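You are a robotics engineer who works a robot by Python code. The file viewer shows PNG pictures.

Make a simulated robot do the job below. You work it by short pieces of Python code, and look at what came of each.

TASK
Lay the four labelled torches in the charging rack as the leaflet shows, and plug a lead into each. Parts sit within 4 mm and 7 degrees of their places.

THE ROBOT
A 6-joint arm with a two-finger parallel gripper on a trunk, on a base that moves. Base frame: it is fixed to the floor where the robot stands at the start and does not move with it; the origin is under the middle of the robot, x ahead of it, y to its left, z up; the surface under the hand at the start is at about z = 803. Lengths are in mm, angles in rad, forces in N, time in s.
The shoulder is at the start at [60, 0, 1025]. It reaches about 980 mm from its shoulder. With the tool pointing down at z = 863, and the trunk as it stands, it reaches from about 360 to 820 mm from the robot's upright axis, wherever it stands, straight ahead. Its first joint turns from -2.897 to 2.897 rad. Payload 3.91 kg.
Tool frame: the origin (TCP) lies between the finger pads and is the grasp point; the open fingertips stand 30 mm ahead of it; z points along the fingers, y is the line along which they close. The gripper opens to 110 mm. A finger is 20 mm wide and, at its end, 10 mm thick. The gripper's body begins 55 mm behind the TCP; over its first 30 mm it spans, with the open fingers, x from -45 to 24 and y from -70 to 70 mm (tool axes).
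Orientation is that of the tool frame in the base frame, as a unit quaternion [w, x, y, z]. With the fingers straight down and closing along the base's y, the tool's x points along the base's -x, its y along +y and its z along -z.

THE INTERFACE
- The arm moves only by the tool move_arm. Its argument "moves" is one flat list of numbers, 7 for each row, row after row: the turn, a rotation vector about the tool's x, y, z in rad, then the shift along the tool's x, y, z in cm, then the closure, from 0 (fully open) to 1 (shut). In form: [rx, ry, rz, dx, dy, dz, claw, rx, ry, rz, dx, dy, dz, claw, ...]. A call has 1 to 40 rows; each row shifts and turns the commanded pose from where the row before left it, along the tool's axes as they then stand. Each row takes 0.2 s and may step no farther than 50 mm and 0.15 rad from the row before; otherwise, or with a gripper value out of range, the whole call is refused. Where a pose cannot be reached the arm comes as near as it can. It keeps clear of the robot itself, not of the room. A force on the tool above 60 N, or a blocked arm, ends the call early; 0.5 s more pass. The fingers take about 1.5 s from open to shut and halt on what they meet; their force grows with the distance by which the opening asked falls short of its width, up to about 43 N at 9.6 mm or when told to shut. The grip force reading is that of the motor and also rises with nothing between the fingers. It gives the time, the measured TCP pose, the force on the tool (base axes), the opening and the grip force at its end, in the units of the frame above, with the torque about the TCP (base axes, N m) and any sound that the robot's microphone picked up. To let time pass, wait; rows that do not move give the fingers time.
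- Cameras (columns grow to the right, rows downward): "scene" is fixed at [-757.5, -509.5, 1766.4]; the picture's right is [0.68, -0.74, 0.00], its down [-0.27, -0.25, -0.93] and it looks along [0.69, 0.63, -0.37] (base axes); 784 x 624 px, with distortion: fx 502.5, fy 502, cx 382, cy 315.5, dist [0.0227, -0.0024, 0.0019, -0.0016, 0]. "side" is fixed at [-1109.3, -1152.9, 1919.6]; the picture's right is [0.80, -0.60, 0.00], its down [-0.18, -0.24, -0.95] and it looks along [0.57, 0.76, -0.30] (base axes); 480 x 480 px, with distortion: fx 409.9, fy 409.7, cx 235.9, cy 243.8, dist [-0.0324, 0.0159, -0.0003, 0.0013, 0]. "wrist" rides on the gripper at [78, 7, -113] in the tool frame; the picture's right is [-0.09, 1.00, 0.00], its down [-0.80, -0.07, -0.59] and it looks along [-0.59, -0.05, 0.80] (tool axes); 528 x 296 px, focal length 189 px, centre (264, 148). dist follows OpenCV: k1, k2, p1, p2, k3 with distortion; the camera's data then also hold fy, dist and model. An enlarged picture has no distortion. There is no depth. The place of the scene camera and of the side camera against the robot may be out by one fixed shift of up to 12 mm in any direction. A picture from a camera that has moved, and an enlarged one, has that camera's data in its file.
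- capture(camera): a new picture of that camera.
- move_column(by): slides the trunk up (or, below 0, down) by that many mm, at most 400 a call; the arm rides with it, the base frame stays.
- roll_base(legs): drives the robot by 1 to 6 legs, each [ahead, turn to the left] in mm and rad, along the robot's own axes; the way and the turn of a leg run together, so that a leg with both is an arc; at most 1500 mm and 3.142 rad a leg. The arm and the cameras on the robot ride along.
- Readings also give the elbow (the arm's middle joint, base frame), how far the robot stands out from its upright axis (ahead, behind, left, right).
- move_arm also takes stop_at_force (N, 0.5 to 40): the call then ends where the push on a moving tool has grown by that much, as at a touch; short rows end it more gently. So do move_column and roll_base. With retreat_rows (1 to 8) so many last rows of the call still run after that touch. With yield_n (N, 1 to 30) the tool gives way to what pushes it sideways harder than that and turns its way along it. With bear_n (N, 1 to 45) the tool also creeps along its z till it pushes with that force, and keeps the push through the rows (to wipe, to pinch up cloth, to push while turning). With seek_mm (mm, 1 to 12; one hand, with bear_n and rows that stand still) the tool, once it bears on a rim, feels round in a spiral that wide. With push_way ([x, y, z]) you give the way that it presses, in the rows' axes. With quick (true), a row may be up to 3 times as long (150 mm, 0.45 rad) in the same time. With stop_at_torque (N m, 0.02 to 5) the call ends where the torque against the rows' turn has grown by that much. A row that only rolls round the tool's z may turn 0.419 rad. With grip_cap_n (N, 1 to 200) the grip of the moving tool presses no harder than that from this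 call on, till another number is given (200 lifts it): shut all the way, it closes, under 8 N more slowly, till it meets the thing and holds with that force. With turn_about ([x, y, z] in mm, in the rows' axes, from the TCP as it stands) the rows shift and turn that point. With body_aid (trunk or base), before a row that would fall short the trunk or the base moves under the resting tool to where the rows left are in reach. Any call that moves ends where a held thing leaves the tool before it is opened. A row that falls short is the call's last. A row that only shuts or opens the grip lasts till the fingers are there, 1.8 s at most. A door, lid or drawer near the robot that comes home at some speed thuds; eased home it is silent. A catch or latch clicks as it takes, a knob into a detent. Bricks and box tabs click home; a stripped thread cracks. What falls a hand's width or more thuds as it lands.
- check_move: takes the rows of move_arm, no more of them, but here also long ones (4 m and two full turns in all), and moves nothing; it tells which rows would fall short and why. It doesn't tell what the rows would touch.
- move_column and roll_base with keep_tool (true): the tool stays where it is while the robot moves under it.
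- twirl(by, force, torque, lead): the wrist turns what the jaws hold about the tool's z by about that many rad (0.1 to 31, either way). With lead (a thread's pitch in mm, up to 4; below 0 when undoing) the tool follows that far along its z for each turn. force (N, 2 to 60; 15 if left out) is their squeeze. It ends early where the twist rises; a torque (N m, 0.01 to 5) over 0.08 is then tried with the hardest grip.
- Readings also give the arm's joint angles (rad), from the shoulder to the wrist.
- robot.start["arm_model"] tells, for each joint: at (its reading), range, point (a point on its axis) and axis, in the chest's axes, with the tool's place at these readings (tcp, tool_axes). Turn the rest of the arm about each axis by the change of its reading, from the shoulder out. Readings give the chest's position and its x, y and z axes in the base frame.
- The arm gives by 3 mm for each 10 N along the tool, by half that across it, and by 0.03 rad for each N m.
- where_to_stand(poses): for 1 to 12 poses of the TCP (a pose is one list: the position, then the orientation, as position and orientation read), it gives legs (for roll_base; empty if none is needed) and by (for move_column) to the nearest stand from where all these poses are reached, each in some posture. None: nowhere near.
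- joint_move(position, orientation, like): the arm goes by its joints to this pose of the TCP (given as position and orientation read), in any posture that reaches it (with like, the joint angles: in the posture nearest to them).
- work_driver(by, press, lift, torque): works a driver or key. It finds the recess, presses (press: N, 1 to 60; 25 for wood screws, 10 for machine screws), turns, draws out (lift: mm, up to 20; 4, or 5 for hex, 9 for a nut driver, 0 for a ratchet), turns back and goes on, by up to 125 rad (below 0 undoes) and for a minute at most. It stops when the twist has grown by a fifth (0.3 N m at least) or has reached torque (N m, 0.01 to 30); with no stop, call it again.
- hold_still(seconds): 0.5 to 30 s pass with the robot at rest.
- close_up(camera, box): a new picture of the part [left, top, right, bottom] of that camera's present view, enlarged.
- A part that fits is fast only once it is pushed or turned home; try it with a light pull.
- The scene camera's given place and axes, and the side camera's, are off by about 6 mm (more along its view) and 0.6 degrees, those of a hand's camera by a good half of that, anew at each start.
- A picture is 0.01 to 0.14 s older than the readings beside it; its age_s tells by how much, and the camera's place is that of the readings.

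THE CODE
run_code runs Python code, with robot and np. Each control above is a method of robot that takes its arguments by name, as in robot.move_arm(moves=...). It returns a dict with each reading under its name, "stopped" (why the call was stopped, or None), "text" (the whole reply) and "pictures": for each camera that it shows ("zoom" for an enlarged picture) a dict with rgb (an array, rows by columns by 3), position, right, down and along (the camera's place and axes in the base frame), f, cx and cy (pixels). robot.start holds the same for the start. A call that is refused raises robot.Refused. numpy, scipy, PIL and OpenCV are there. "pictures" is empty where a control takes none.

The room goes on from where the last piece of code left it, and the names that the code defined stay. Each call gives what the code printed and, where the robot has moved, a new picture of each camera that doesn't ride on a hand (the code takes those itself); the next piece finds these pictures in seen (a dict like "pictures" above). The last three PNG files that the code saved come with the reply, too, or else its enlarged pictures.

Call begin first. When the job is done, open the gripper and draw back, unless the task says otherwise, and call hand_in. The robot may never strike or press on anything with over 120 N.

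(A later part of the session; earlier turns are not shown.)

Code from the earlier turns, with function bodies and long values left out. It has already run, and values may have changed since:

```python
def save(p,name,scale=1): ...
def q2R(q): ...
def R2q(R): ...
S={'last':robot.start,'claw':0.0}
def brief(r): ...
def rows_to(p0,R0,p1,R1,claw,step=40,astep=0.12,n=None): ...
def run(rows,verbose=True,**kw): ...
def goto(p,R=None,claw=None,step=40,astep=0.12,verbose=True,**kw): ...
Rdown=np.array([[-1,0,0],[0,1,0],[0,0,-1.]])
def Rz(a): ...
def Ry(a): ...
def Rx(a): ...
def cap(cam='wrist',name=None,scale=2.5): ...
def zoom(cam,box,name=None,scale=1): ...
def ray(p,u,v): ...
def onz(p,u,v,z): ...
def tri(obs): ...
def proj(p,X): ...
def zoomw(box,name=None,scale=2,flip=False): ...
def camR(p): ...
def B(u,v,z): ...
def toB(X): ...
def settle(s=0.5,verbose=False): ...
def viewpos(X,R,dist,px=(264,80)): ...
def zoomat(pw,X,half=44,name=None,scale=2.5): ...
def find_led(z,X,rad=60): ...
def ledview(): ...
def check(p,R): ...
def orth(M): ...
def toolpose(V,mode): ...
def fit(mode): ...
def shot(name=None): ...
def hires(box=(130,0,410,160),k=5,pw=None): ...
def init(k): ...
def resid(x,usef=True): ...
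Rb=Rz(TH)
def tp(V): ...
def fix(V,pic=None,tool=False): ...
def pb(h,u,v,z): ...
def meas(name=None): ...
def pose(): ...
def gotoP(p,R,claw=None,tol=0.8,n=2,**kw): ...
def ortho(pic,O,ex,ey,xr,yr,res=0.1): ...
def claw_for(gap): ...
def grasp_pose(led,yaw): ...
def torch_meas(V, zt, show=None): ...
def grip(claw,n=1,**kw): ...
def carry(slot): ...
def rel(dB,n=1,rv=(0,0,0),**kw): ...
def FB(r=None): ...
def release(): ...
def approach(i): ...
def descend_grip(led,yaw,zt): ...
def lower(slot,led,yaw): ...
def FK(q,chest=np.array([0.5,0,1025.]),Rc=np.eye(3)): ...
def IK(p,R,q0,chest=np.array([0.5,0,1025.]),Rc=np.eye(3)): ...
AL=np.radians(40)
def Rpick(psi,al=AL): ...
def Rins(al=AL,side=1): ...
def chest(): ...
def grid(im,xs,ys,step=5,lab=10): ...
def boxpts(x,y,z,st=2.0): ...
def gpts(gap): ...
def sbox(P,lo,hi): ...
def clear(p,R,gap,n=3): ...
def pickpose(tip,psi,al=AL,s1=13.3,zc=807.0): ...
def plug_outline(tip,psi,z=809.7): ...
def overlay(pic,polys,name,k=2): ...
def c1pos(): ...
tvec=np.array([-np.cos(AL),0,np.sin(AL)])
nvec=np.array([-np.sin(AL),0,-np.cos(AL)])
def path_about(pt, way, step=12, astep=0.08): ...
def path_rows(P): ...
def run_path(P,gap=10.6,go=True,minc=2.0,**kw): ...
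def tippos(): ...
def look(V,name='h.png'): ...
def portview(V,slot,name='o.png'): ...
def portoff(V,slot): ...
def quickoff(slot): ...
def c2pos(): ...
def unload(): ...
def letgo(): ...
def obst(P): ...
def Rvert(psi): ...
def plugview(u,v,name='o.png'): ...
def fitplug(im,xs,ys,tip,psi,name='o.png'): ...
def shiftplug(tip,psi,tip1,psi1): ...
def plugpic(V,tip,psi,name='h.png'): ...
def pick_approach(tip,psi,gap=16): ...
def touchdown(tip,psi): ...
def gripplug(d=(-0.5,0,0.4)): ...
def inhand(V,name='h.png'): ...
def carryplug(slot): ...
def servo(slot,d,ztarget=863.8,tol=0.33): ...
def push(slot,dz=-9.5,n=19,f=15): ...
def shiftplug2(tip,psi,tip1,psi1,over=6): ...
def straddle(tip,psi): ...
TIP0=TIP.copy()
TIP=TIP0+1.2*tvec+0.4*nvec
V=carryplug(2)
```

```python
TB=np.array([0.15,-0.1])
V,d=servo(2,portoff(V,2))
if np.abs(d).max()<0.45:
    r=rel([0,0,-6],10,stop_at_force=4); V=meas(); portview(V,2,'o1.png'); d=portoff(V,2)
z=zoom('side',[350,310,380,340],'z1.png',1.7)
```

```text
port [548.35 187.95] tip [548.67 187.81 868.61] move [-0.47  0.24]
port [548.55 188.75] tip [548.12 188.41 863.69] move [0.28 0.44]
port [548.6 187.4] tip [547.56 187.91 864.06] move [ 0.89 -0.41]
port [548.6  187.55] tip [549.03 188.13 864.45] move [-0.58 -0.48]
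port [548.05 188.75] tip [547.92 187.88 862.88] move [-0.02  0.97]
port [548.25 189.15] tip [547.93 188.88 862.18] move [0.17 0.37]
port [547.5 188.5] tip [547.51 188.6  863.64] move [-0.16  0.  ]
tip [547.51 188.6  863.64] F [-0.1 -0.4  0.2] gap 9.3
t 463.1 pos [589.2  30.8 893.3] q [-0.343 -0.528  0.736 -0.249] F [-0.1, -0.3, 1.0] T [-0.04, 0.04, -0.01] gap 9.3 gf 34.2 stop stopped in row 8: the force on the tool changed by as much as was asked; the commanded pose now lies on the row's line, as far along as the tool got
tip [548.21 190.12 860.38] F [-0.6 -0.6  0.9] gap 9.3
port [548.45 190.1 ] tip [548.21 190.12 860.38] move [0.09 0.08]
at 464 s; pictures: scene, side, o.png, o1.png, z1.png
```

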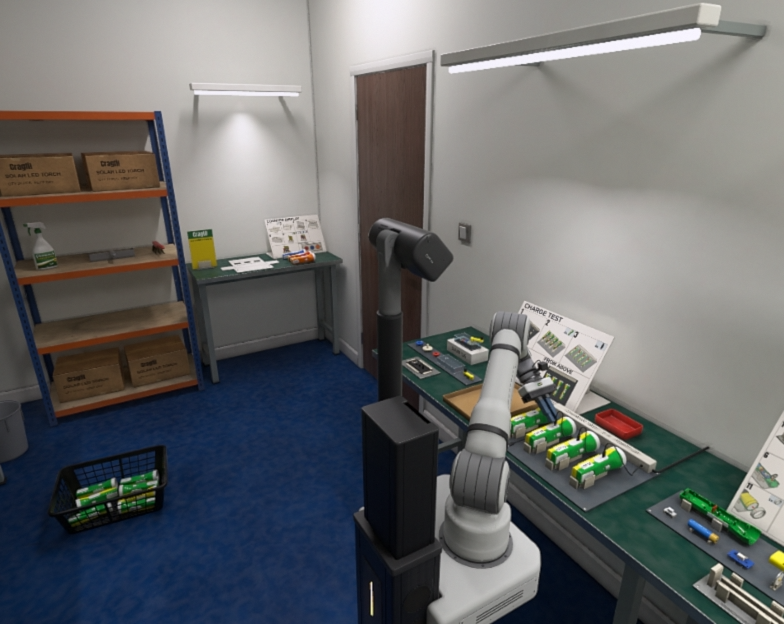

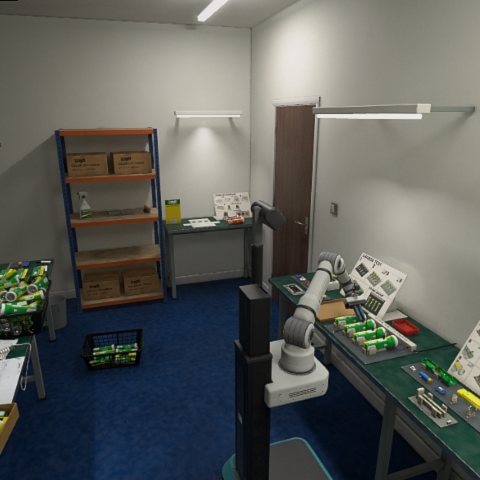

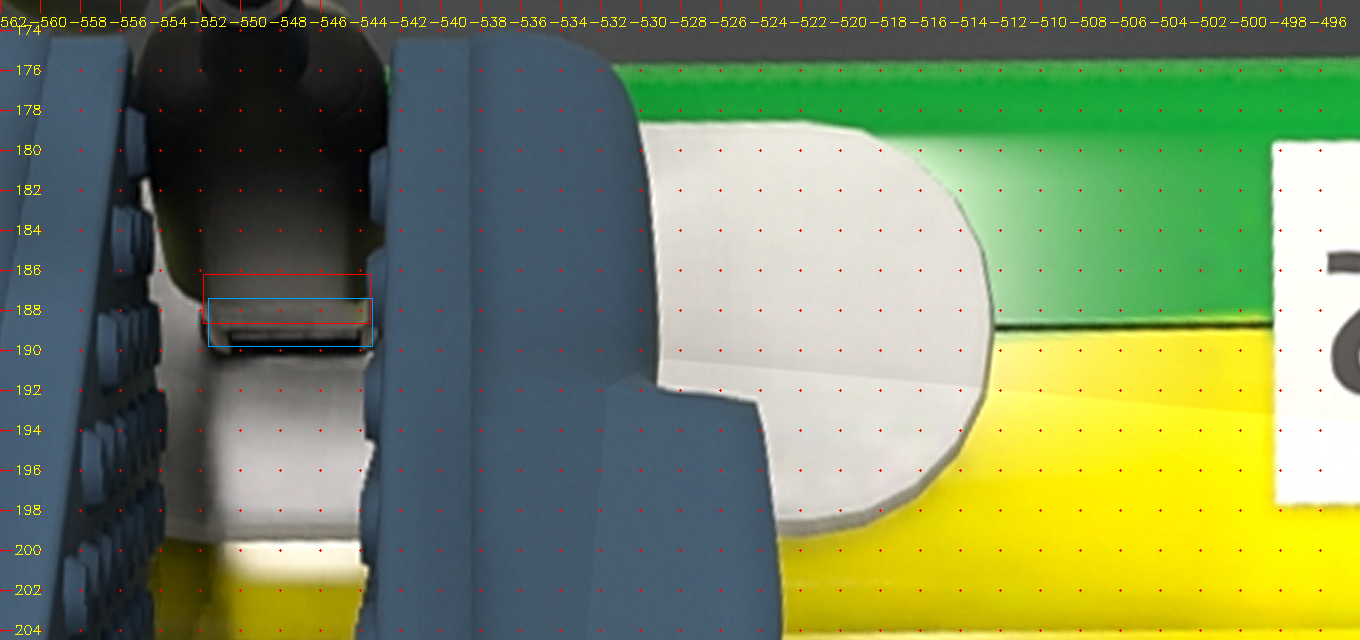

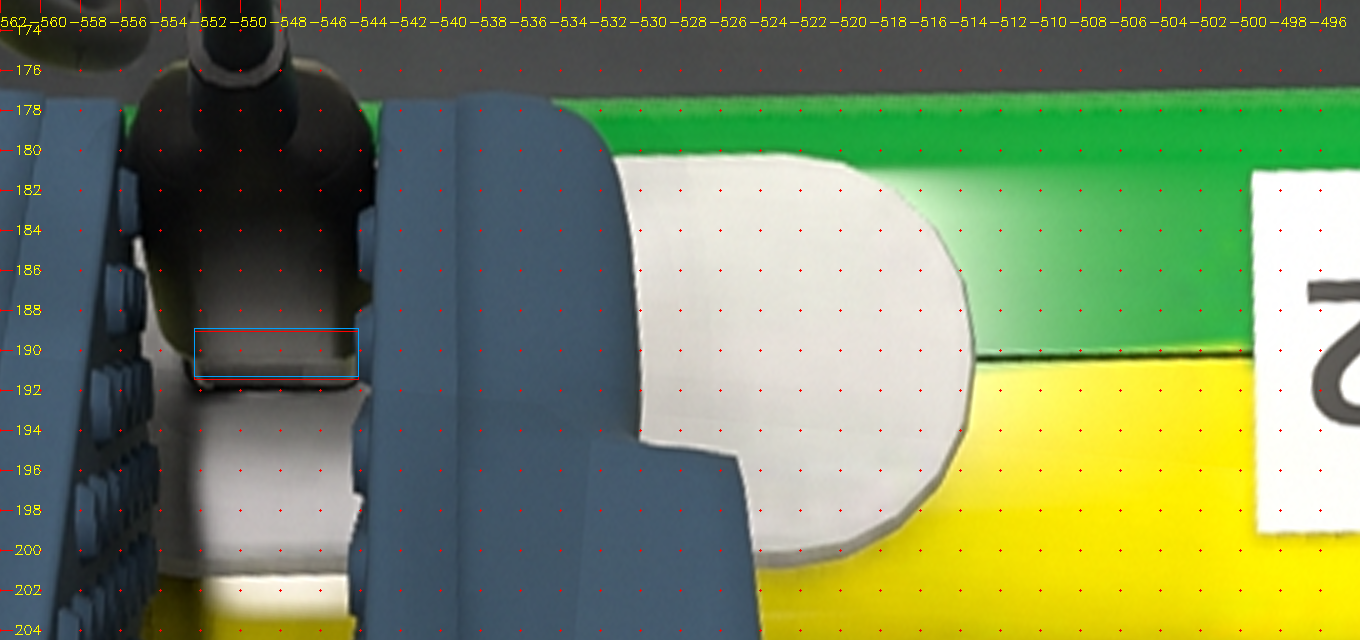

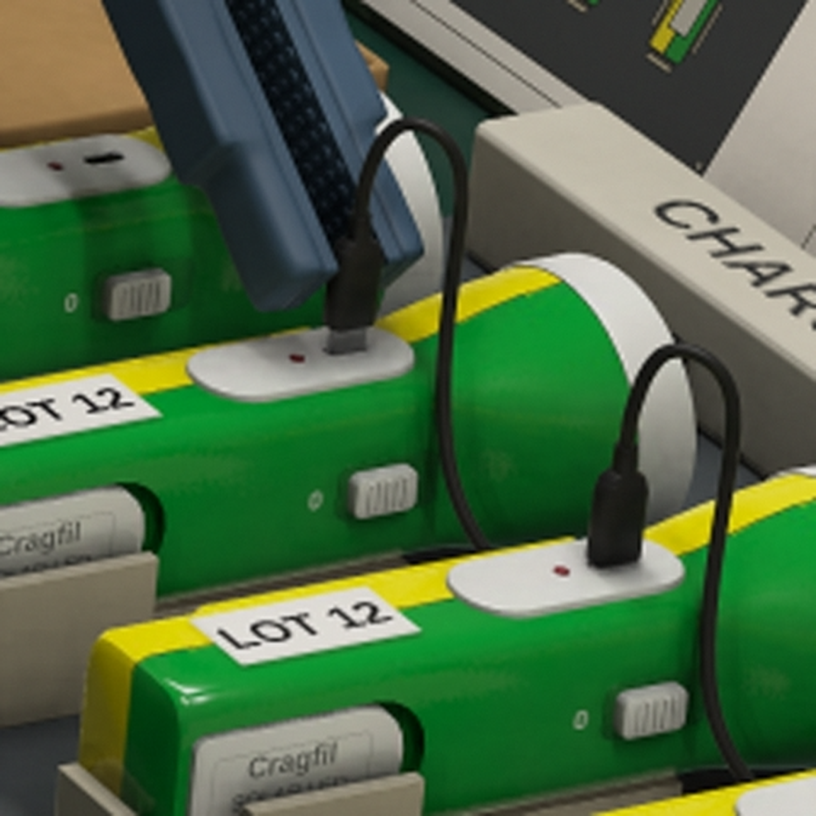

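```python
rel([0,-0.6,0],verbose=False)
r=push(2); d=portoff(S['V'],2)
z=zoom('side',[350,310,380,340],'z1.png',1.7)
```

```text
t 468.1 pos [588.7  29.  887.6] q [-0.345 -0.527  0.735 -0.252] F [-0.6, -0.8, 11.7] T [-0.25, 0.1, 0.0] gap 9.3 gf 34.9 stop None
['heard: snap']
tip [548.82 188.86 854.99] F [ 0.  -0.3 10.7] gap 9.3
C2 [548.8 198.5 861. ] T [-0.27504776 -0.02913299  0.04      ]
port [549.   188.75] tip [548.82 188.86 854.99] move [ 0.03 -0.01]
at 469 s; pictures: scene, side, o.png, z1.png
```

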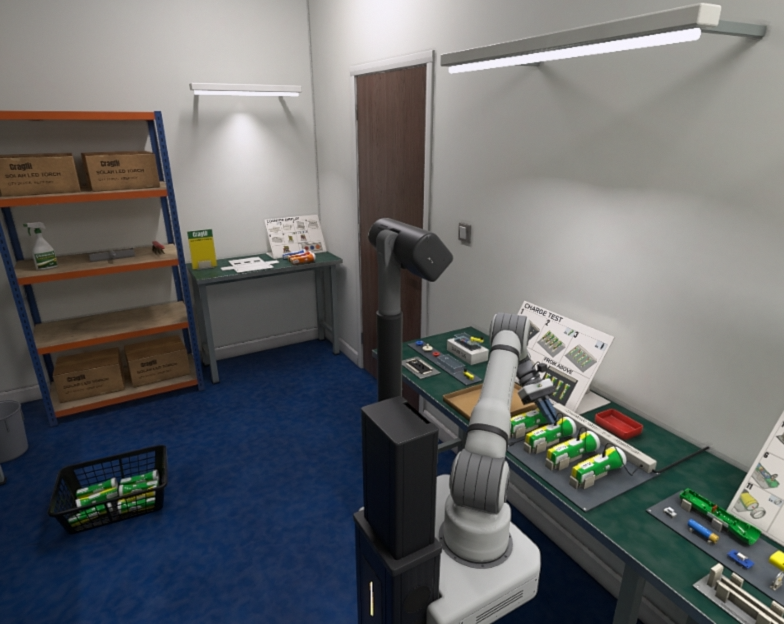

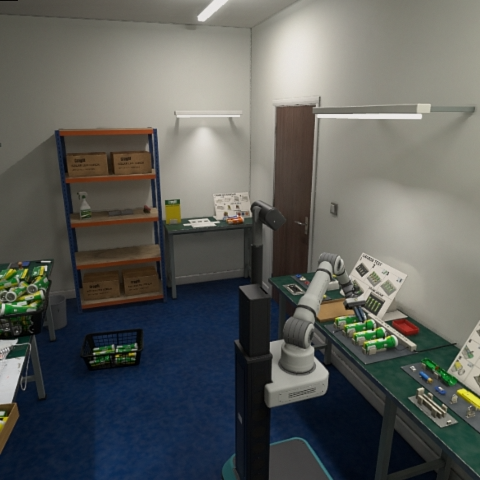

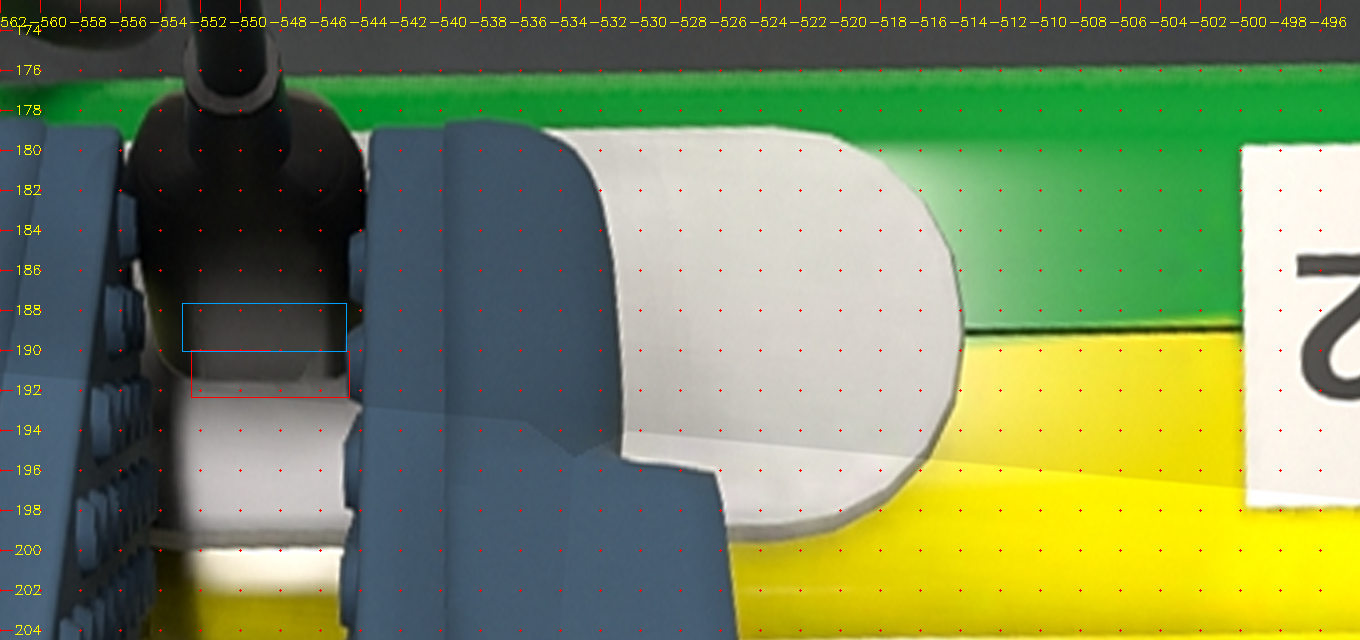

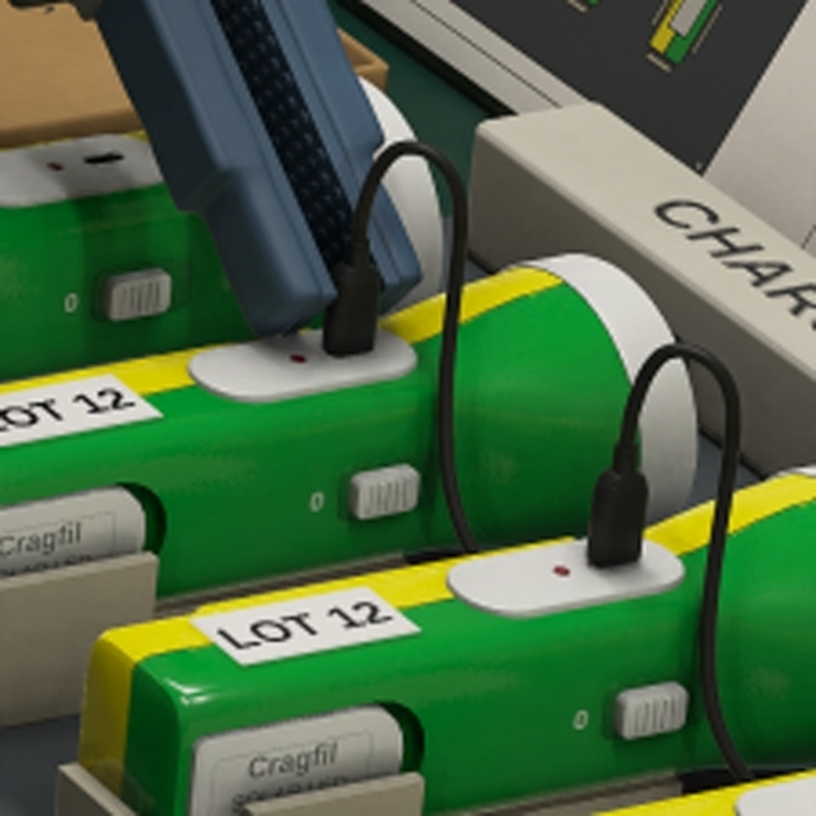

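```python
letgo(); PLUGGED=[0,1,2]; TIP=TIP0.copy()
P=path_about(np.zeros(3),[(B(470,240,980),Rb@Rz(2.3)@Rdown),(B(395,235,940),Rvert(0))],step=25,astep=0.1); r=run_path(P,17); assert r is not None
V,im,xs,ys=plugview(417,237.5); tip,psi=fitplug(im,xs,ys,(402.5,237.9),-0.012,'o1.png')
assert np.linalg.norm(tip-[402.5,237.9])<3
shiftplug(tip,psi,(tip[0]+0.3,232.8),0.0)
V,im,xs,ys=plugview(417,233); tip,psi=fitplug(im,xs,ys,(402.5,233),0.0)
print(clear(*pickpose(tip,psi),16,5))
h=hires((190,0,340,130),4,V['pw']); save(h,'h.png')
```

```text
F [0.3 0.1 1.4]
t 472.6 pos [588.9  28.8 887.8] q [-0.344 -0.528  0.736 -0.248] F [0.2, 0.2, 1.1] T [-0.04, 0.0, 0.02] gap 16.9 gf 0.1 stop None
t 475.4 pos [604.5  73.6 925.5] q [-0.344 -0.528  0.736 -0.248] F [-1.0, -0.7, 0.2] T [0.04, 0.0, 0.0] gap 16.9 gf 0.0 stop None
t 476.2 pos [603.9  73.6 956.9] q [-0.343 -0.528  0.736 -0.249] F [-0.8, 0.7, -0.6] T [0.02, -0.02, 0.02] gap 16.9 gf 0.1 stop None
min clearance (49.4, 'finger', 'lead2') 21
every row is in reach
t 480.9 pos [447.   96.3 940.4] q [ 0.     0.987 -0.16   0.001] F [-0.4, -0.4, 0.0] T [-0.04, 0.02, -0.02] gap 16.9 gf 0.1 stop None
at [391.7 238.5 879.7] err [ 0.3 -1.   0.3] [-0.0017 -0.0031  0.0018] F [0.0, 0.0, 0.0] gap 29.7 j [-0.681, 0.438, 0.0, 2.103, -0.002, 0.597, -2.45]
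plug tip [402.   237.05] psi -0.012
[(10.5, 'finger', 'stop3'), (15.7, 'finger', 'torch3'), (15.8, 'finger', 'stop2')] [(12.3, 'finger', 'stop3'), (12.7, 'finger', 'stop2'), (15.9, 'finger', 'torch3')]
at [413.2 236.  849.1] err [1.3 0.9 0.9] [0.0023 0.0003 0.0006] F [-0.7, 0.3, -0.4] gap 19.8 j [-0.648, 0.529, 0.0, 2.059, -0.003, 0.557, -2.47]
touch [413.  238.4 836.5] [-0.1 -0.3  0.6]
t 491.2 pos [468.4  94.1 836.6] q [ 0.     0.986 -0.167 -0.001] F [-0.7, 1.0, 0.5] T [0.01, -0.01, 0.04] gap 9.9 gf 16.1 stop None
moved [ 1.4 -3.9  1.9] [ 0.2  0.2 -0.2]
at [392.3 233.  880.6] err [-0.3  0.  -0.6] [ 0.0016  0.0021 -0.0005] F [0.5, 0.2, 1.1] gap 30.1 j [-0.672, 0.435, 0.0, 2.11, -0.002, 0.6, -2.456]
plug tip [402.65 234.42] psi 0.015
[(1.1, 'finger', 'torch3'), (2.9, 'finger', 'guide2'), (3.1, 'finger', 'guide3'), (3.5, 'rail', 'torch2'), (3.5, 'rail', 'torch3')]
at 499 s; pictures: scene, side, o1.png, o.png, h.png
```

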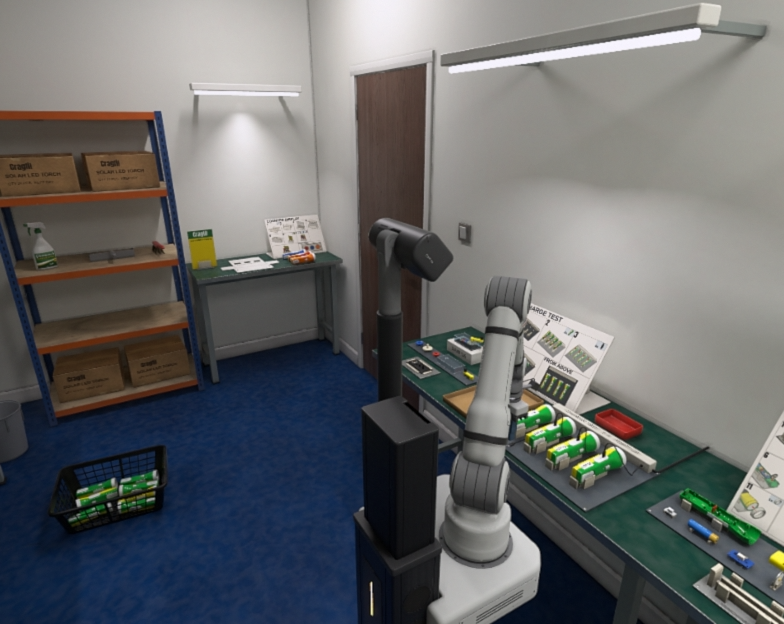

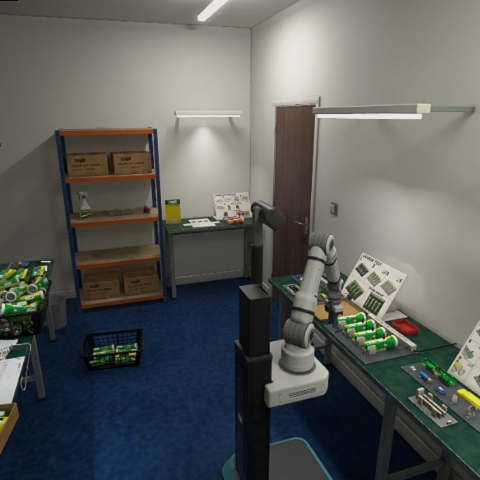

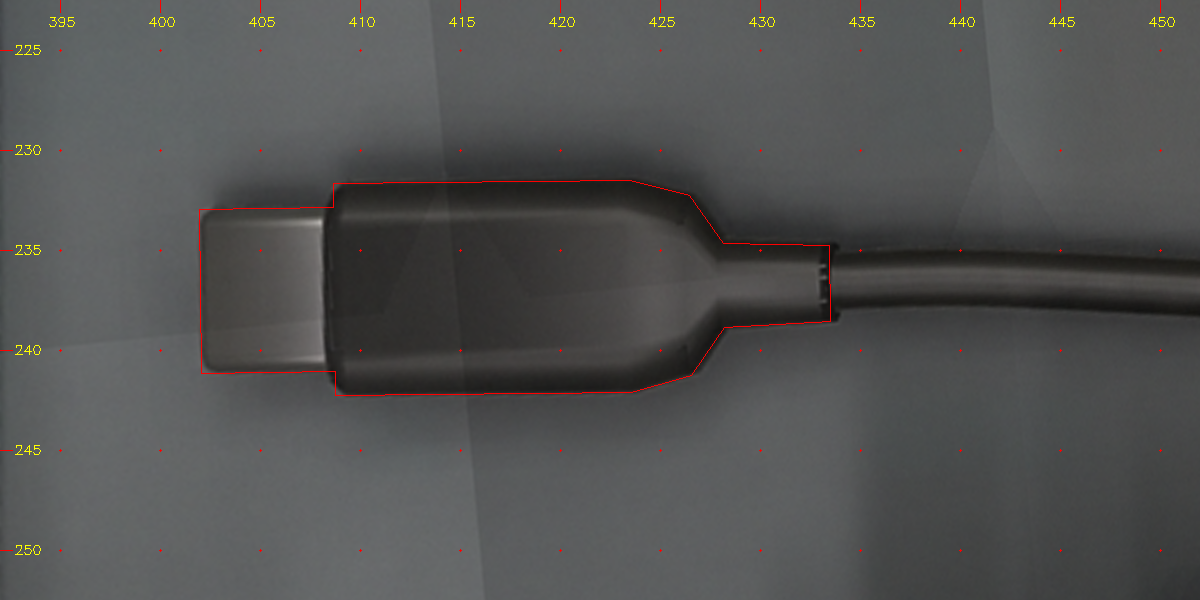

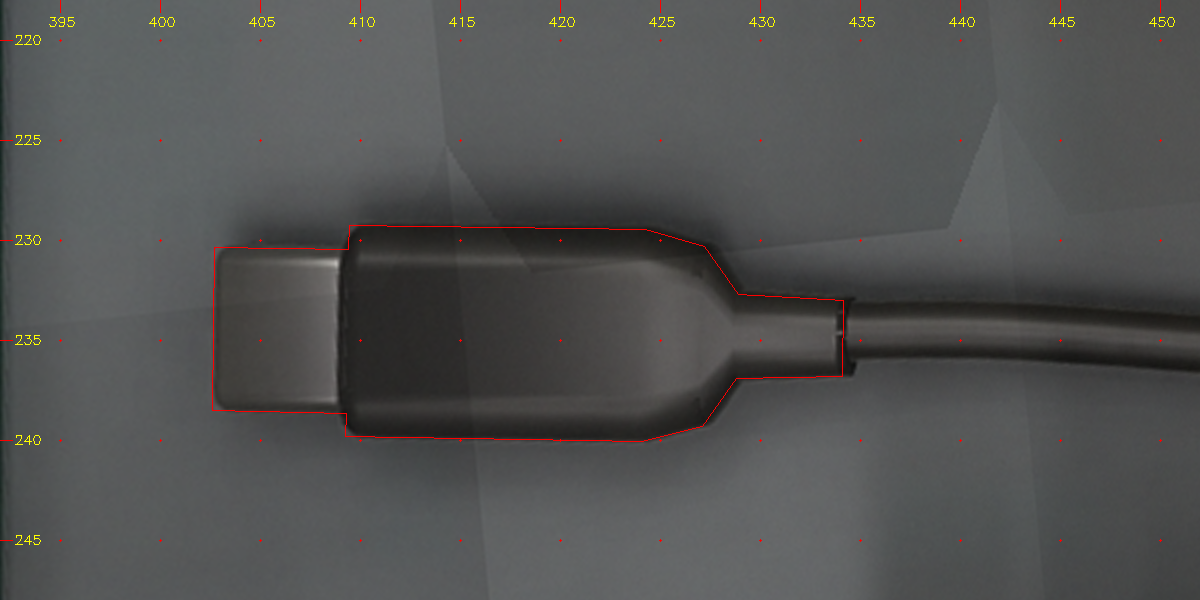

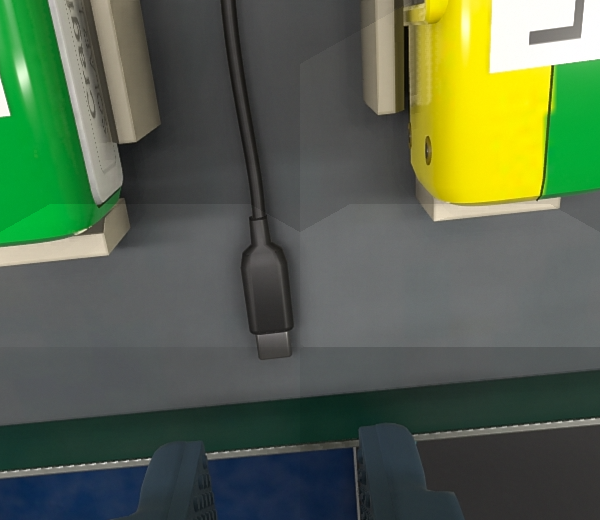

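```python
tipR,psiR=tip.copy(),psi
tip=np.array([402.9,234.3]); psi=0.0
g,R=pick_approach(tip,psi,15.5); plugpic(S['V'],tipR,psiR,'h1.png')
V=straddle(tip,psi)
```

```text
min clearance (28.7, 'cam', 'lead2') 9
every row is in reach
t 502.1 pos [479.5  86.1 906.8] q [-0.058  0.926 -0.152 -0.34 ] F [0.2, -0.2, 0.0] T [-0.02, -0.01, 0.01] gap 17.6 gf 0.1 stop None
at [431.  235.8 897. ] err [ 0.7 -1.5  1.4] [-0.0044 -0.0024  0.0008] F [-0.3, -0.4, -0.3] gap 20.0 j [-0.487, 0.745, 0.0, 1.616, 0.319, 1.417, -2.796]
min clearance (2.3, 'finger', 'torch3') 10
every row is in reach
t 507.9 pos [486.9  83.4 847.9] q [-0.054  0.928 -0.153 -0.336] F [-0.5, -0.1, 0.4] T [0.01, 0.01, 0.02] gap 15.7 gf 0.0 stop None
at [434.8 233.4 847.6] err [-0.1  0.9 -1.2] [-0.0019  0.0022 -0.0002] F [0.1, -0.5, -0.6] gap 15.7 j [-0.482, 0.834, 0.0, 1.613, 0.319, 1.344, -2.826]
[423.1 234.4 810.5] [0.1 0.3 0.5] None
at 512 s; pictures: scene, side, h1.png, h0.png
```

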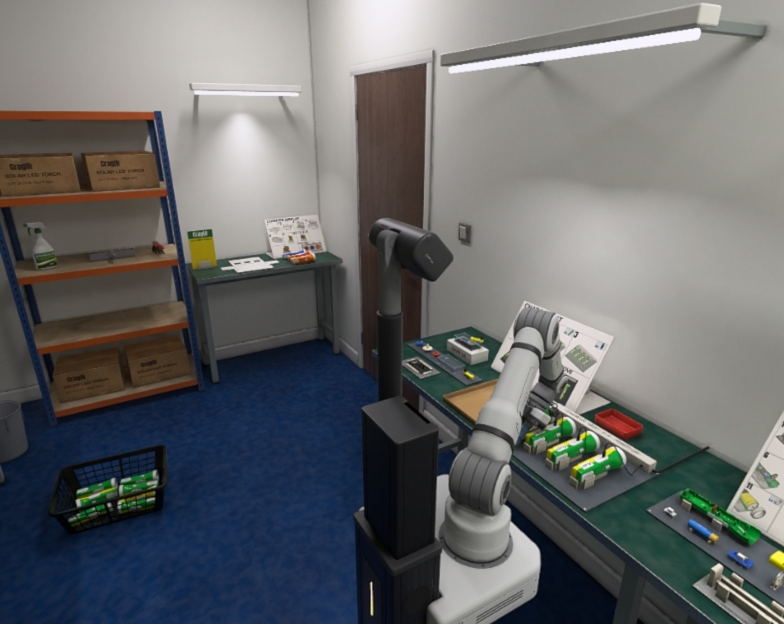

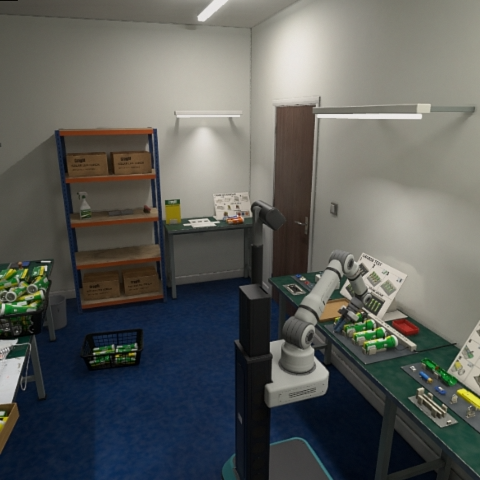

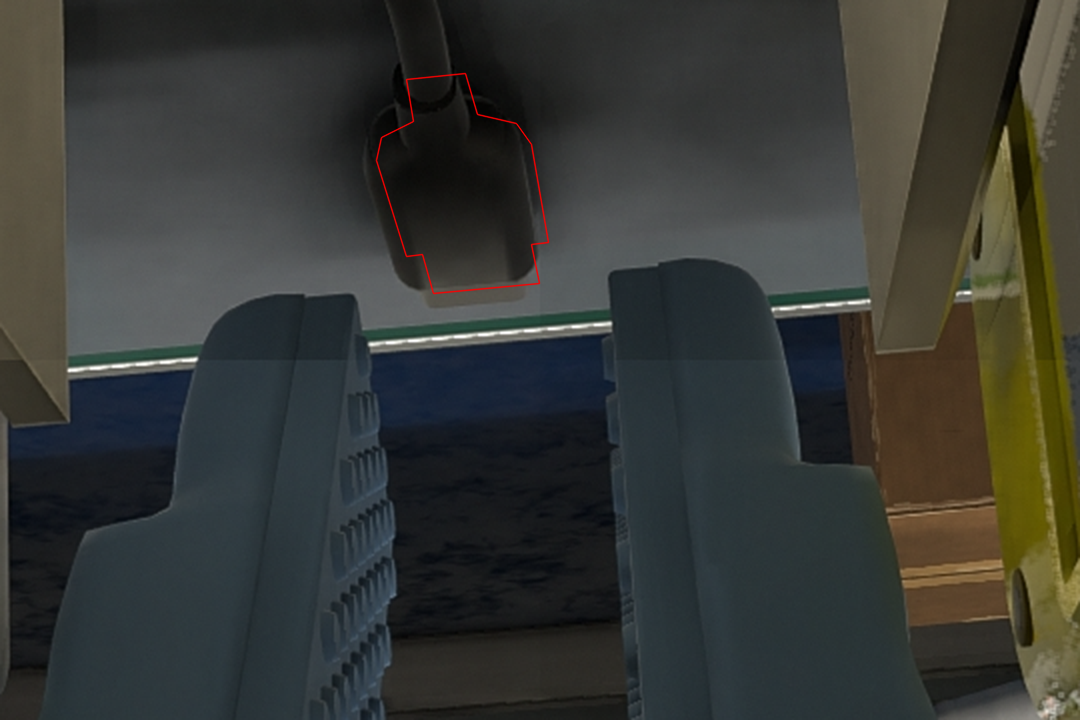

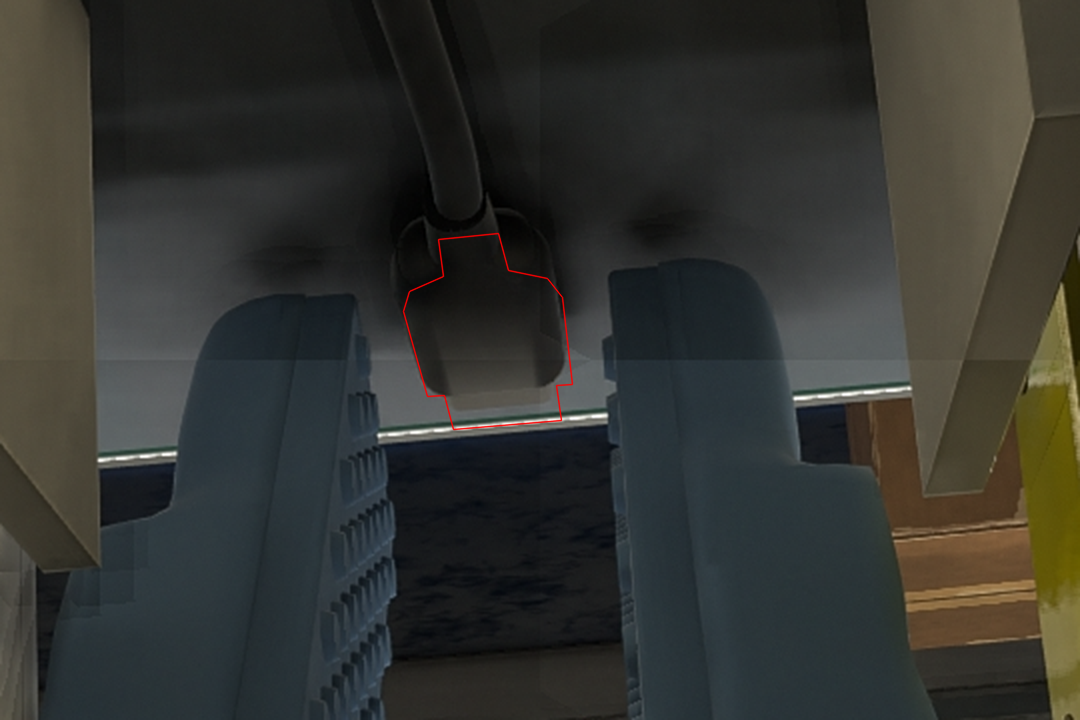

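```python
rel([0,0.4,0],verbose=False)
r=rel([0,0,-6],10,stop_at_force=2.5); V=meas(); print(c1pos(),FB()); inhand(V,'h0.png')
```

```text
t 514.4 pos [488.4  83.2 835.5] q [-0.055  0.928 -0.154 -0.335] F [-0.8, 0.3, 1.1] T [0.04, -0.01, -0.03] gap 15.7 gf 0.1 stop stopped in row 7: the force on the tool changed by as much as was asked; the commanded pose now lies on the row's line, as far along as the tool got
[423.9 233.9 806.4] [0.3 0.5 1.2]
at 515 s; pictures: scene, side, h0.png
```

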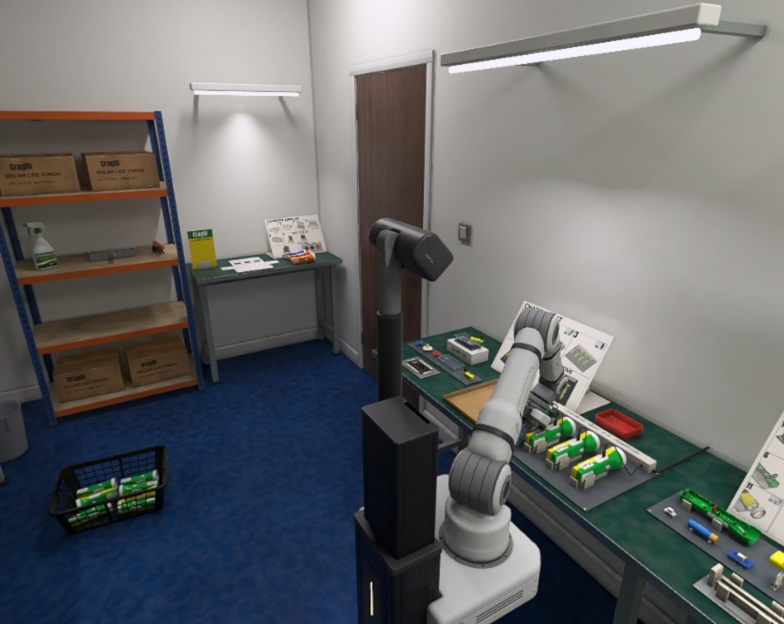

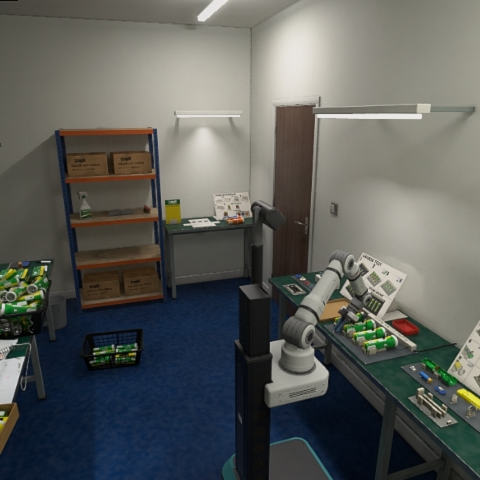

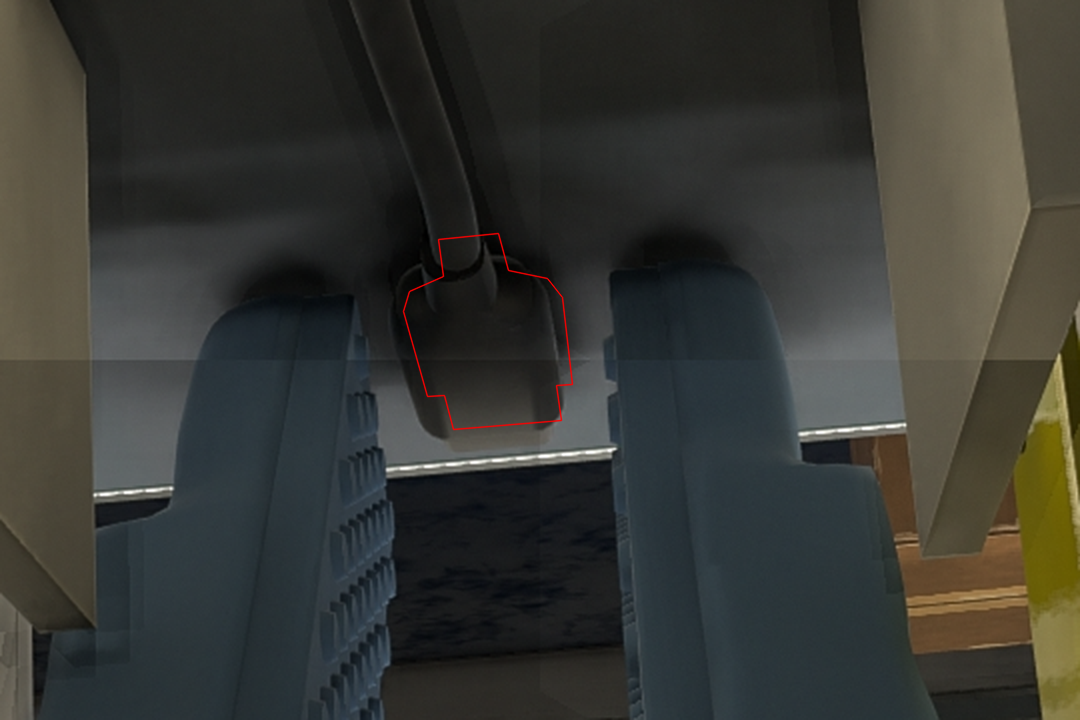

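```python
r=grip(1.0,2,grip_cap_n=35); V=meas(); print(c1pos(),FB())
rel([0.5,0,12],4,stop_at_force=6); V=meas(); print(c1pos(),FB())
TIP=TIP0+1.3*tvec+0.4*nvec; inhand(V,'h1.png')
```

```text
t 515.9 pos [487.2  82.2 835.6] q [-0.054  0.928 -0.152 -0.336] F [-0.4, -0.2, 0.8] T [0.01, 0.04, 0.01] gap 9.7 gf 33.9 stop None
[423.3 232.7 806.5] [-0.1  0.6  0.5]
t 517.6 pos [486.4  84.  847.4] q [-0.054  0.928 -0.152 -0.335] F [0.2, 0.6, 0.4] T [0.03, 0.0, 0.0] gap 9.7 gf 34.5 stop None
[422.7 234.3 818.3] [-0.2  0.  -0.4]
at 518 s; pictures: scene, side, h1.png
```

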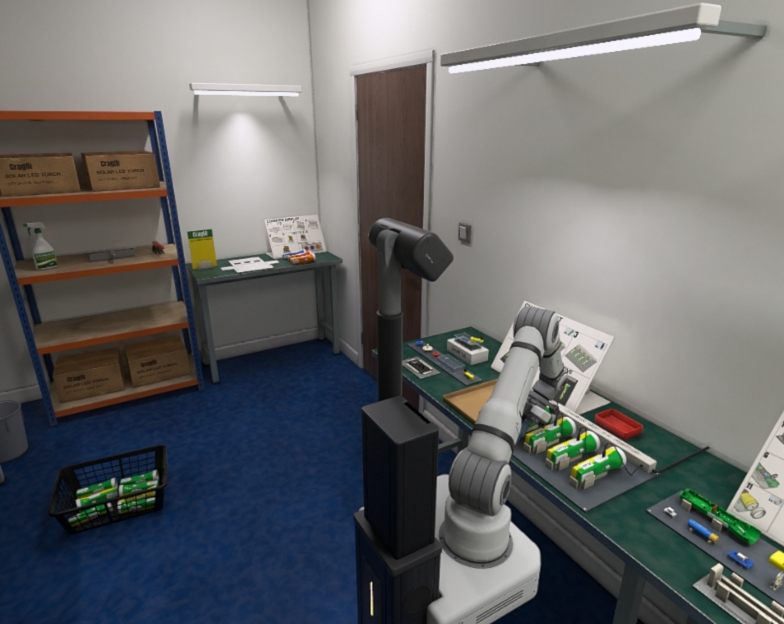

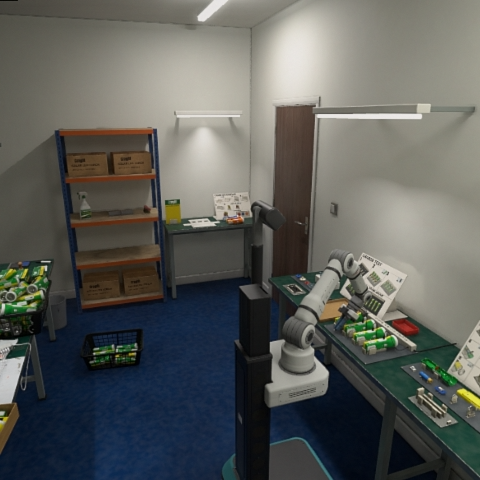

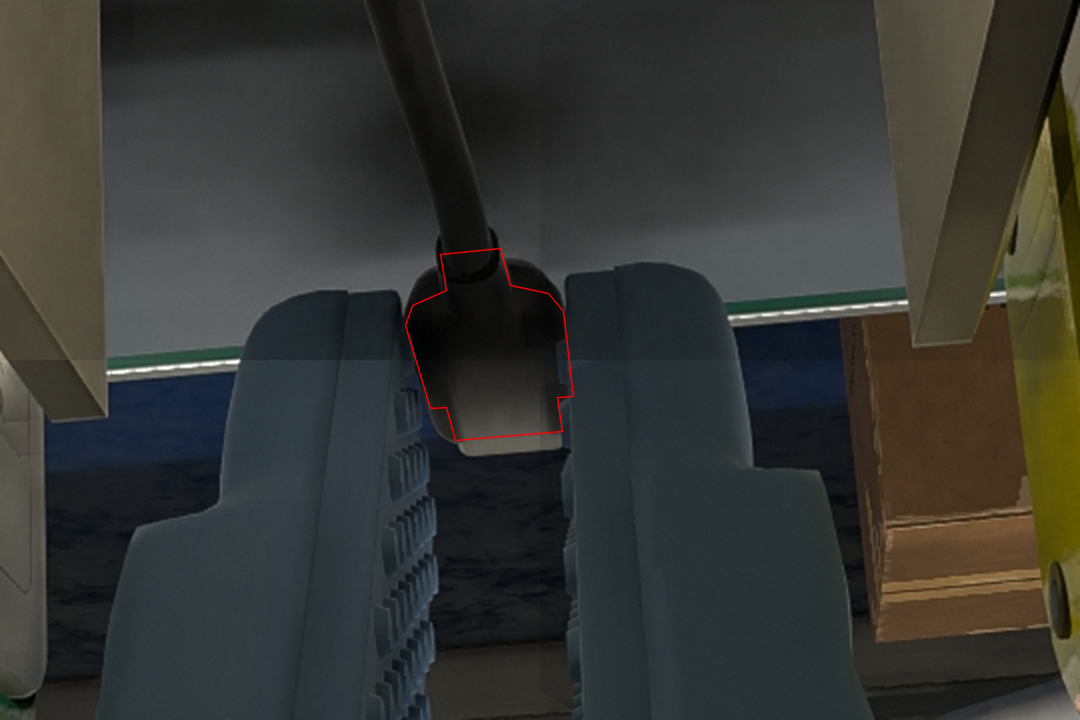

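```python
TIP=TIP+np.array([0,0.45,0])
_Rins=Rins
def Rins(al=AL,side=1): return Rb@Ry(-0.02)@Rb.T@_Rins(al,side)
V=carryplug(3); d=portoff(V,3)
z=zoom('side',[330,285,390,345],'z1.png',1.7)
```

```text
min clearance (4.9, 'finger', 'torch3') 16
every row is in reach
t 523.4 pos [560.5  58.1 917. ] q [-0.062  0.924 -0.173 -0.335] F [0.3, 0.7, 0.3] T [-0.03, 0.02, -0.07] gap 9.7 gf 34.0 stop None
min clearance (25.7, 'finger', 'lead2') 26
every row is in reach
t 529.0 pos [607.9 105.5 929.2] q [-0.34  -0.523  0.739 -0.254] F [1.2, 0.1, 0.2] T [0.02, 0.01, 0.0] gap 9.7 gf 33.5 stop None
at [548.7 302.5 901.5] err [-0.9  0.1  0.6] [ 0.0037 -0.0003 -0.0002] F [0.2, -0.8, 0.0] gap 9.7 j [-0.782, 1.066, 0.0, 1.023, -0.583, 1.723, -0.649]
tip [548.71 276.37 868.36] F [ 0.2  0.1 -0.1] gap 9.7
port [549.35 275.35] tip [548.71 276.37 868.36] move [ 0.49 -0.92]
at 532 s; pictures: scene, side, h.png, o.png, z1.png
```

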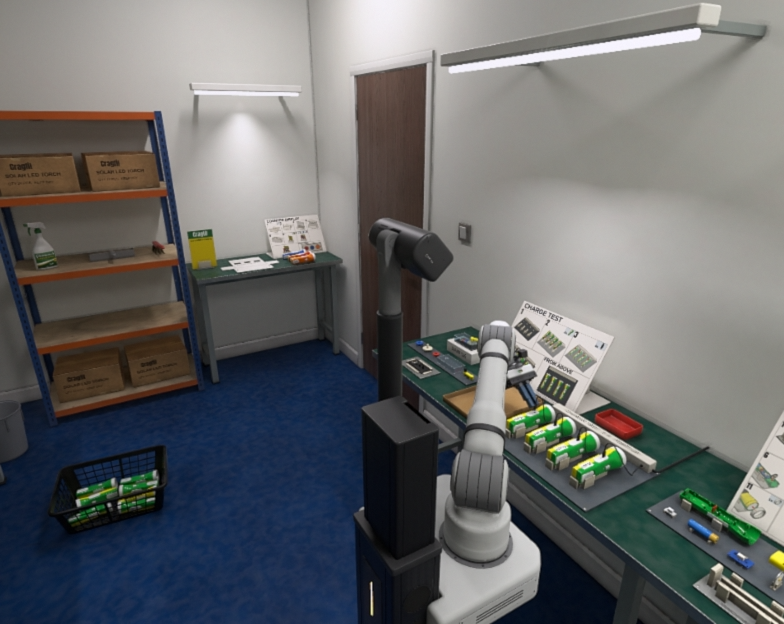

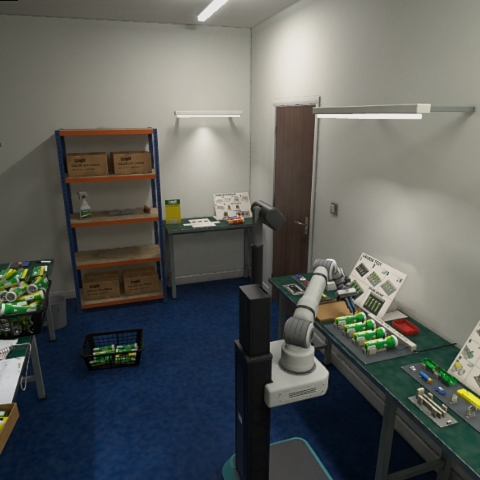

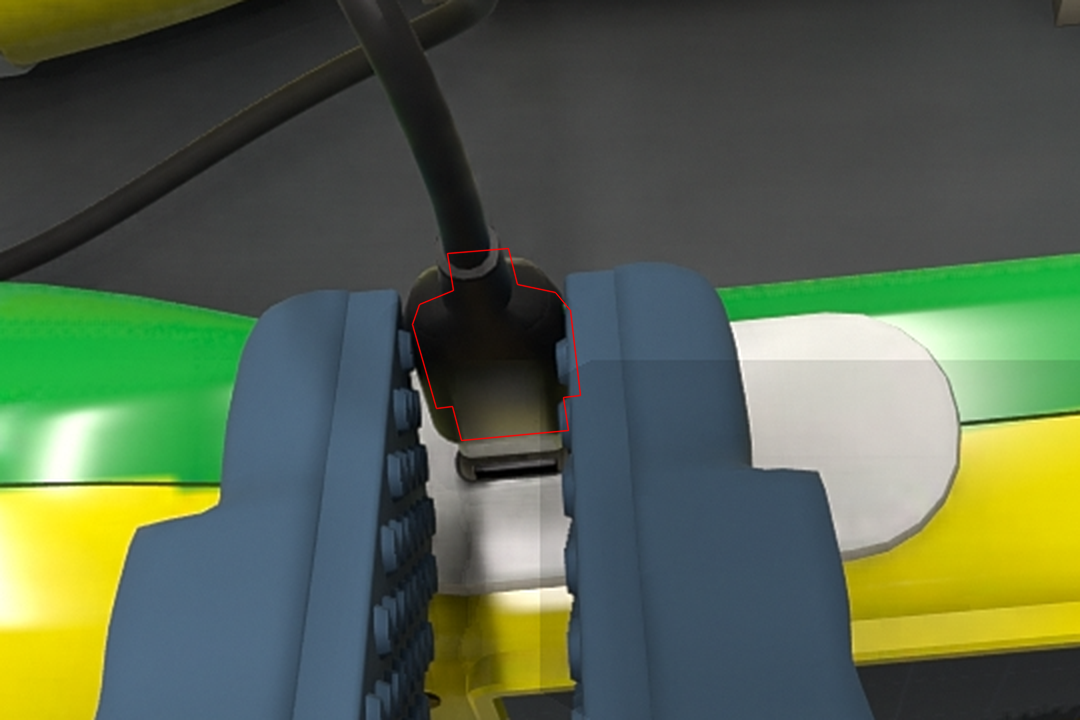

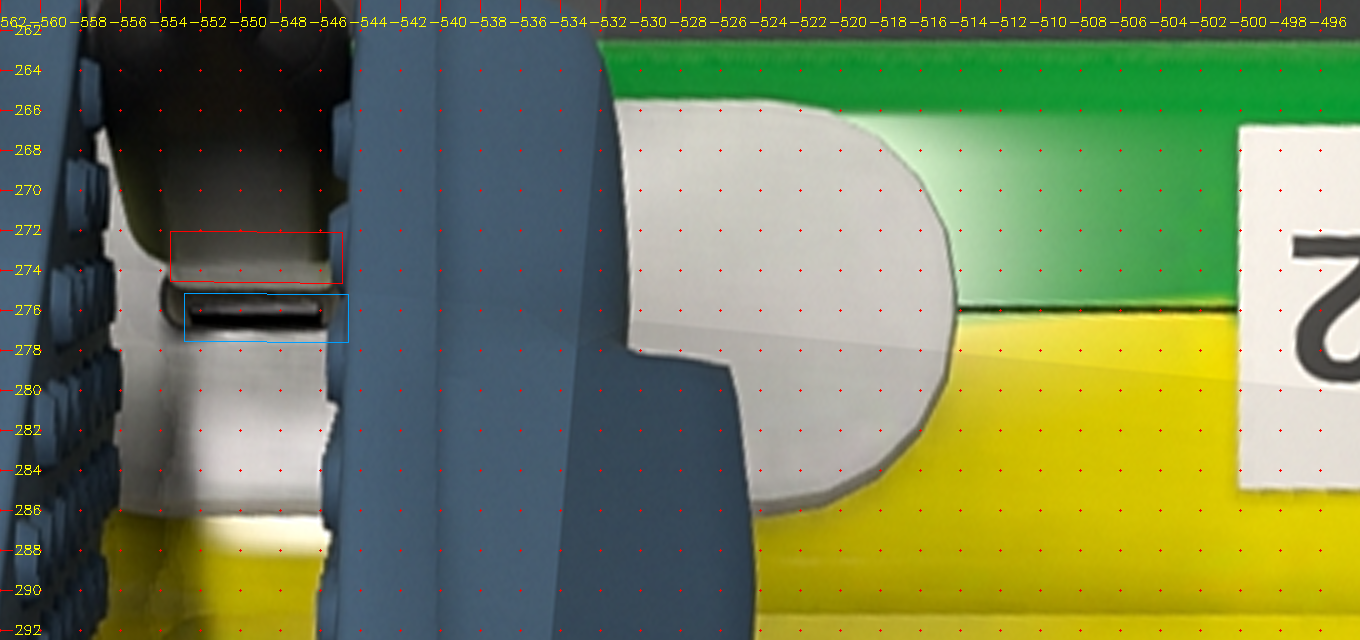

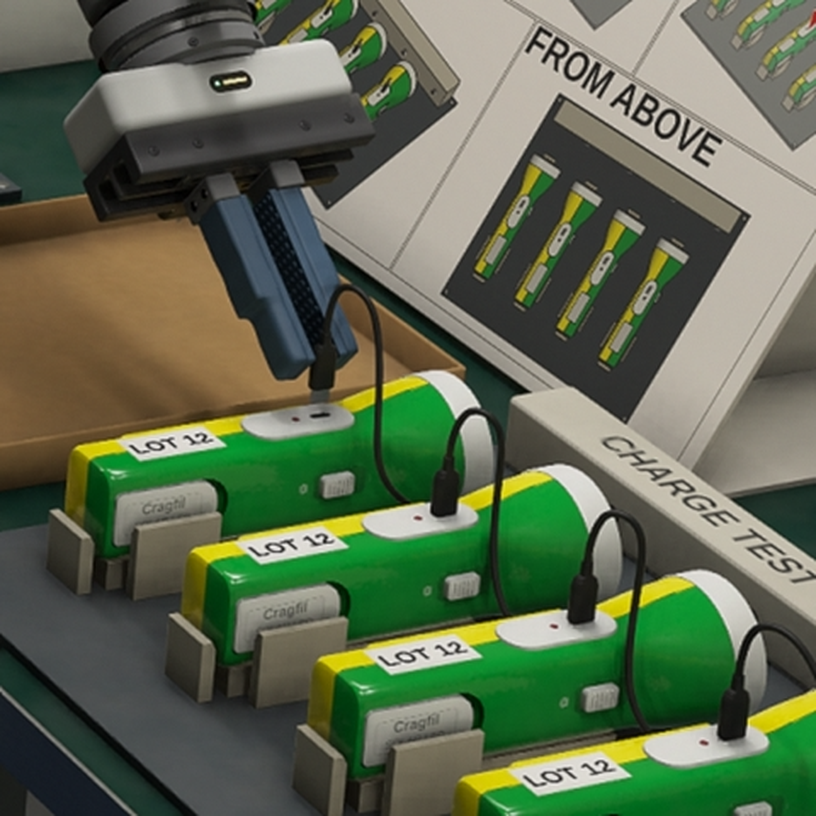

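```python
TB=np.array([0.15,-0.1])
V,d=servo(3,portoff(V,3))
if np.abs(d).max()<0.45:
    r=rel([0,0,-6],10,stop_at_force=4); V=meas(); portview(V,3,'o1.png'); d=portoff(V,3)
z=zoom('side',[342,302,372,332],'z1.png',1.7)
```

```text
port [549.35 275.35] tip [548.71 276.37 868.36] move [ 0.49 -0.92]
port [548.7 275.3] tip [548.37 274.86 862.41] move [0.18 0.54]
port [548.7 275.3] tip [548.37 274.86 862.41] move [0.18 0.54]
port [549.3  275.55] tip [548.95 275.41 863.11] move [0.2  0.24]
tip [548.95 275.41 863.11] F [ 0.5  0.3 -0.5] gap 9.7
t 536.5 pos [615.9 110.4 892.5] q [-0.34  -0.524  0.738 -0.253] F [-0.1, -0.7, 1.1] T [-0.08, 0.03, -0.01] gap 9.7 gf 33.7 stop stopped in row 6: the force on the tool changed by as much as was asked; the commanded pose now lies on the row's line, as far along as the tool got
tip [548.58 274.66 860.18] F [-0.4 -0.4  1.2] gap 9.7
port [549.1 275.2] tip [548.58 274.66 860.18] move [0.37 0.64]
at 537 s; pictures: scene, side, o.png, o1.png, z1.png
```

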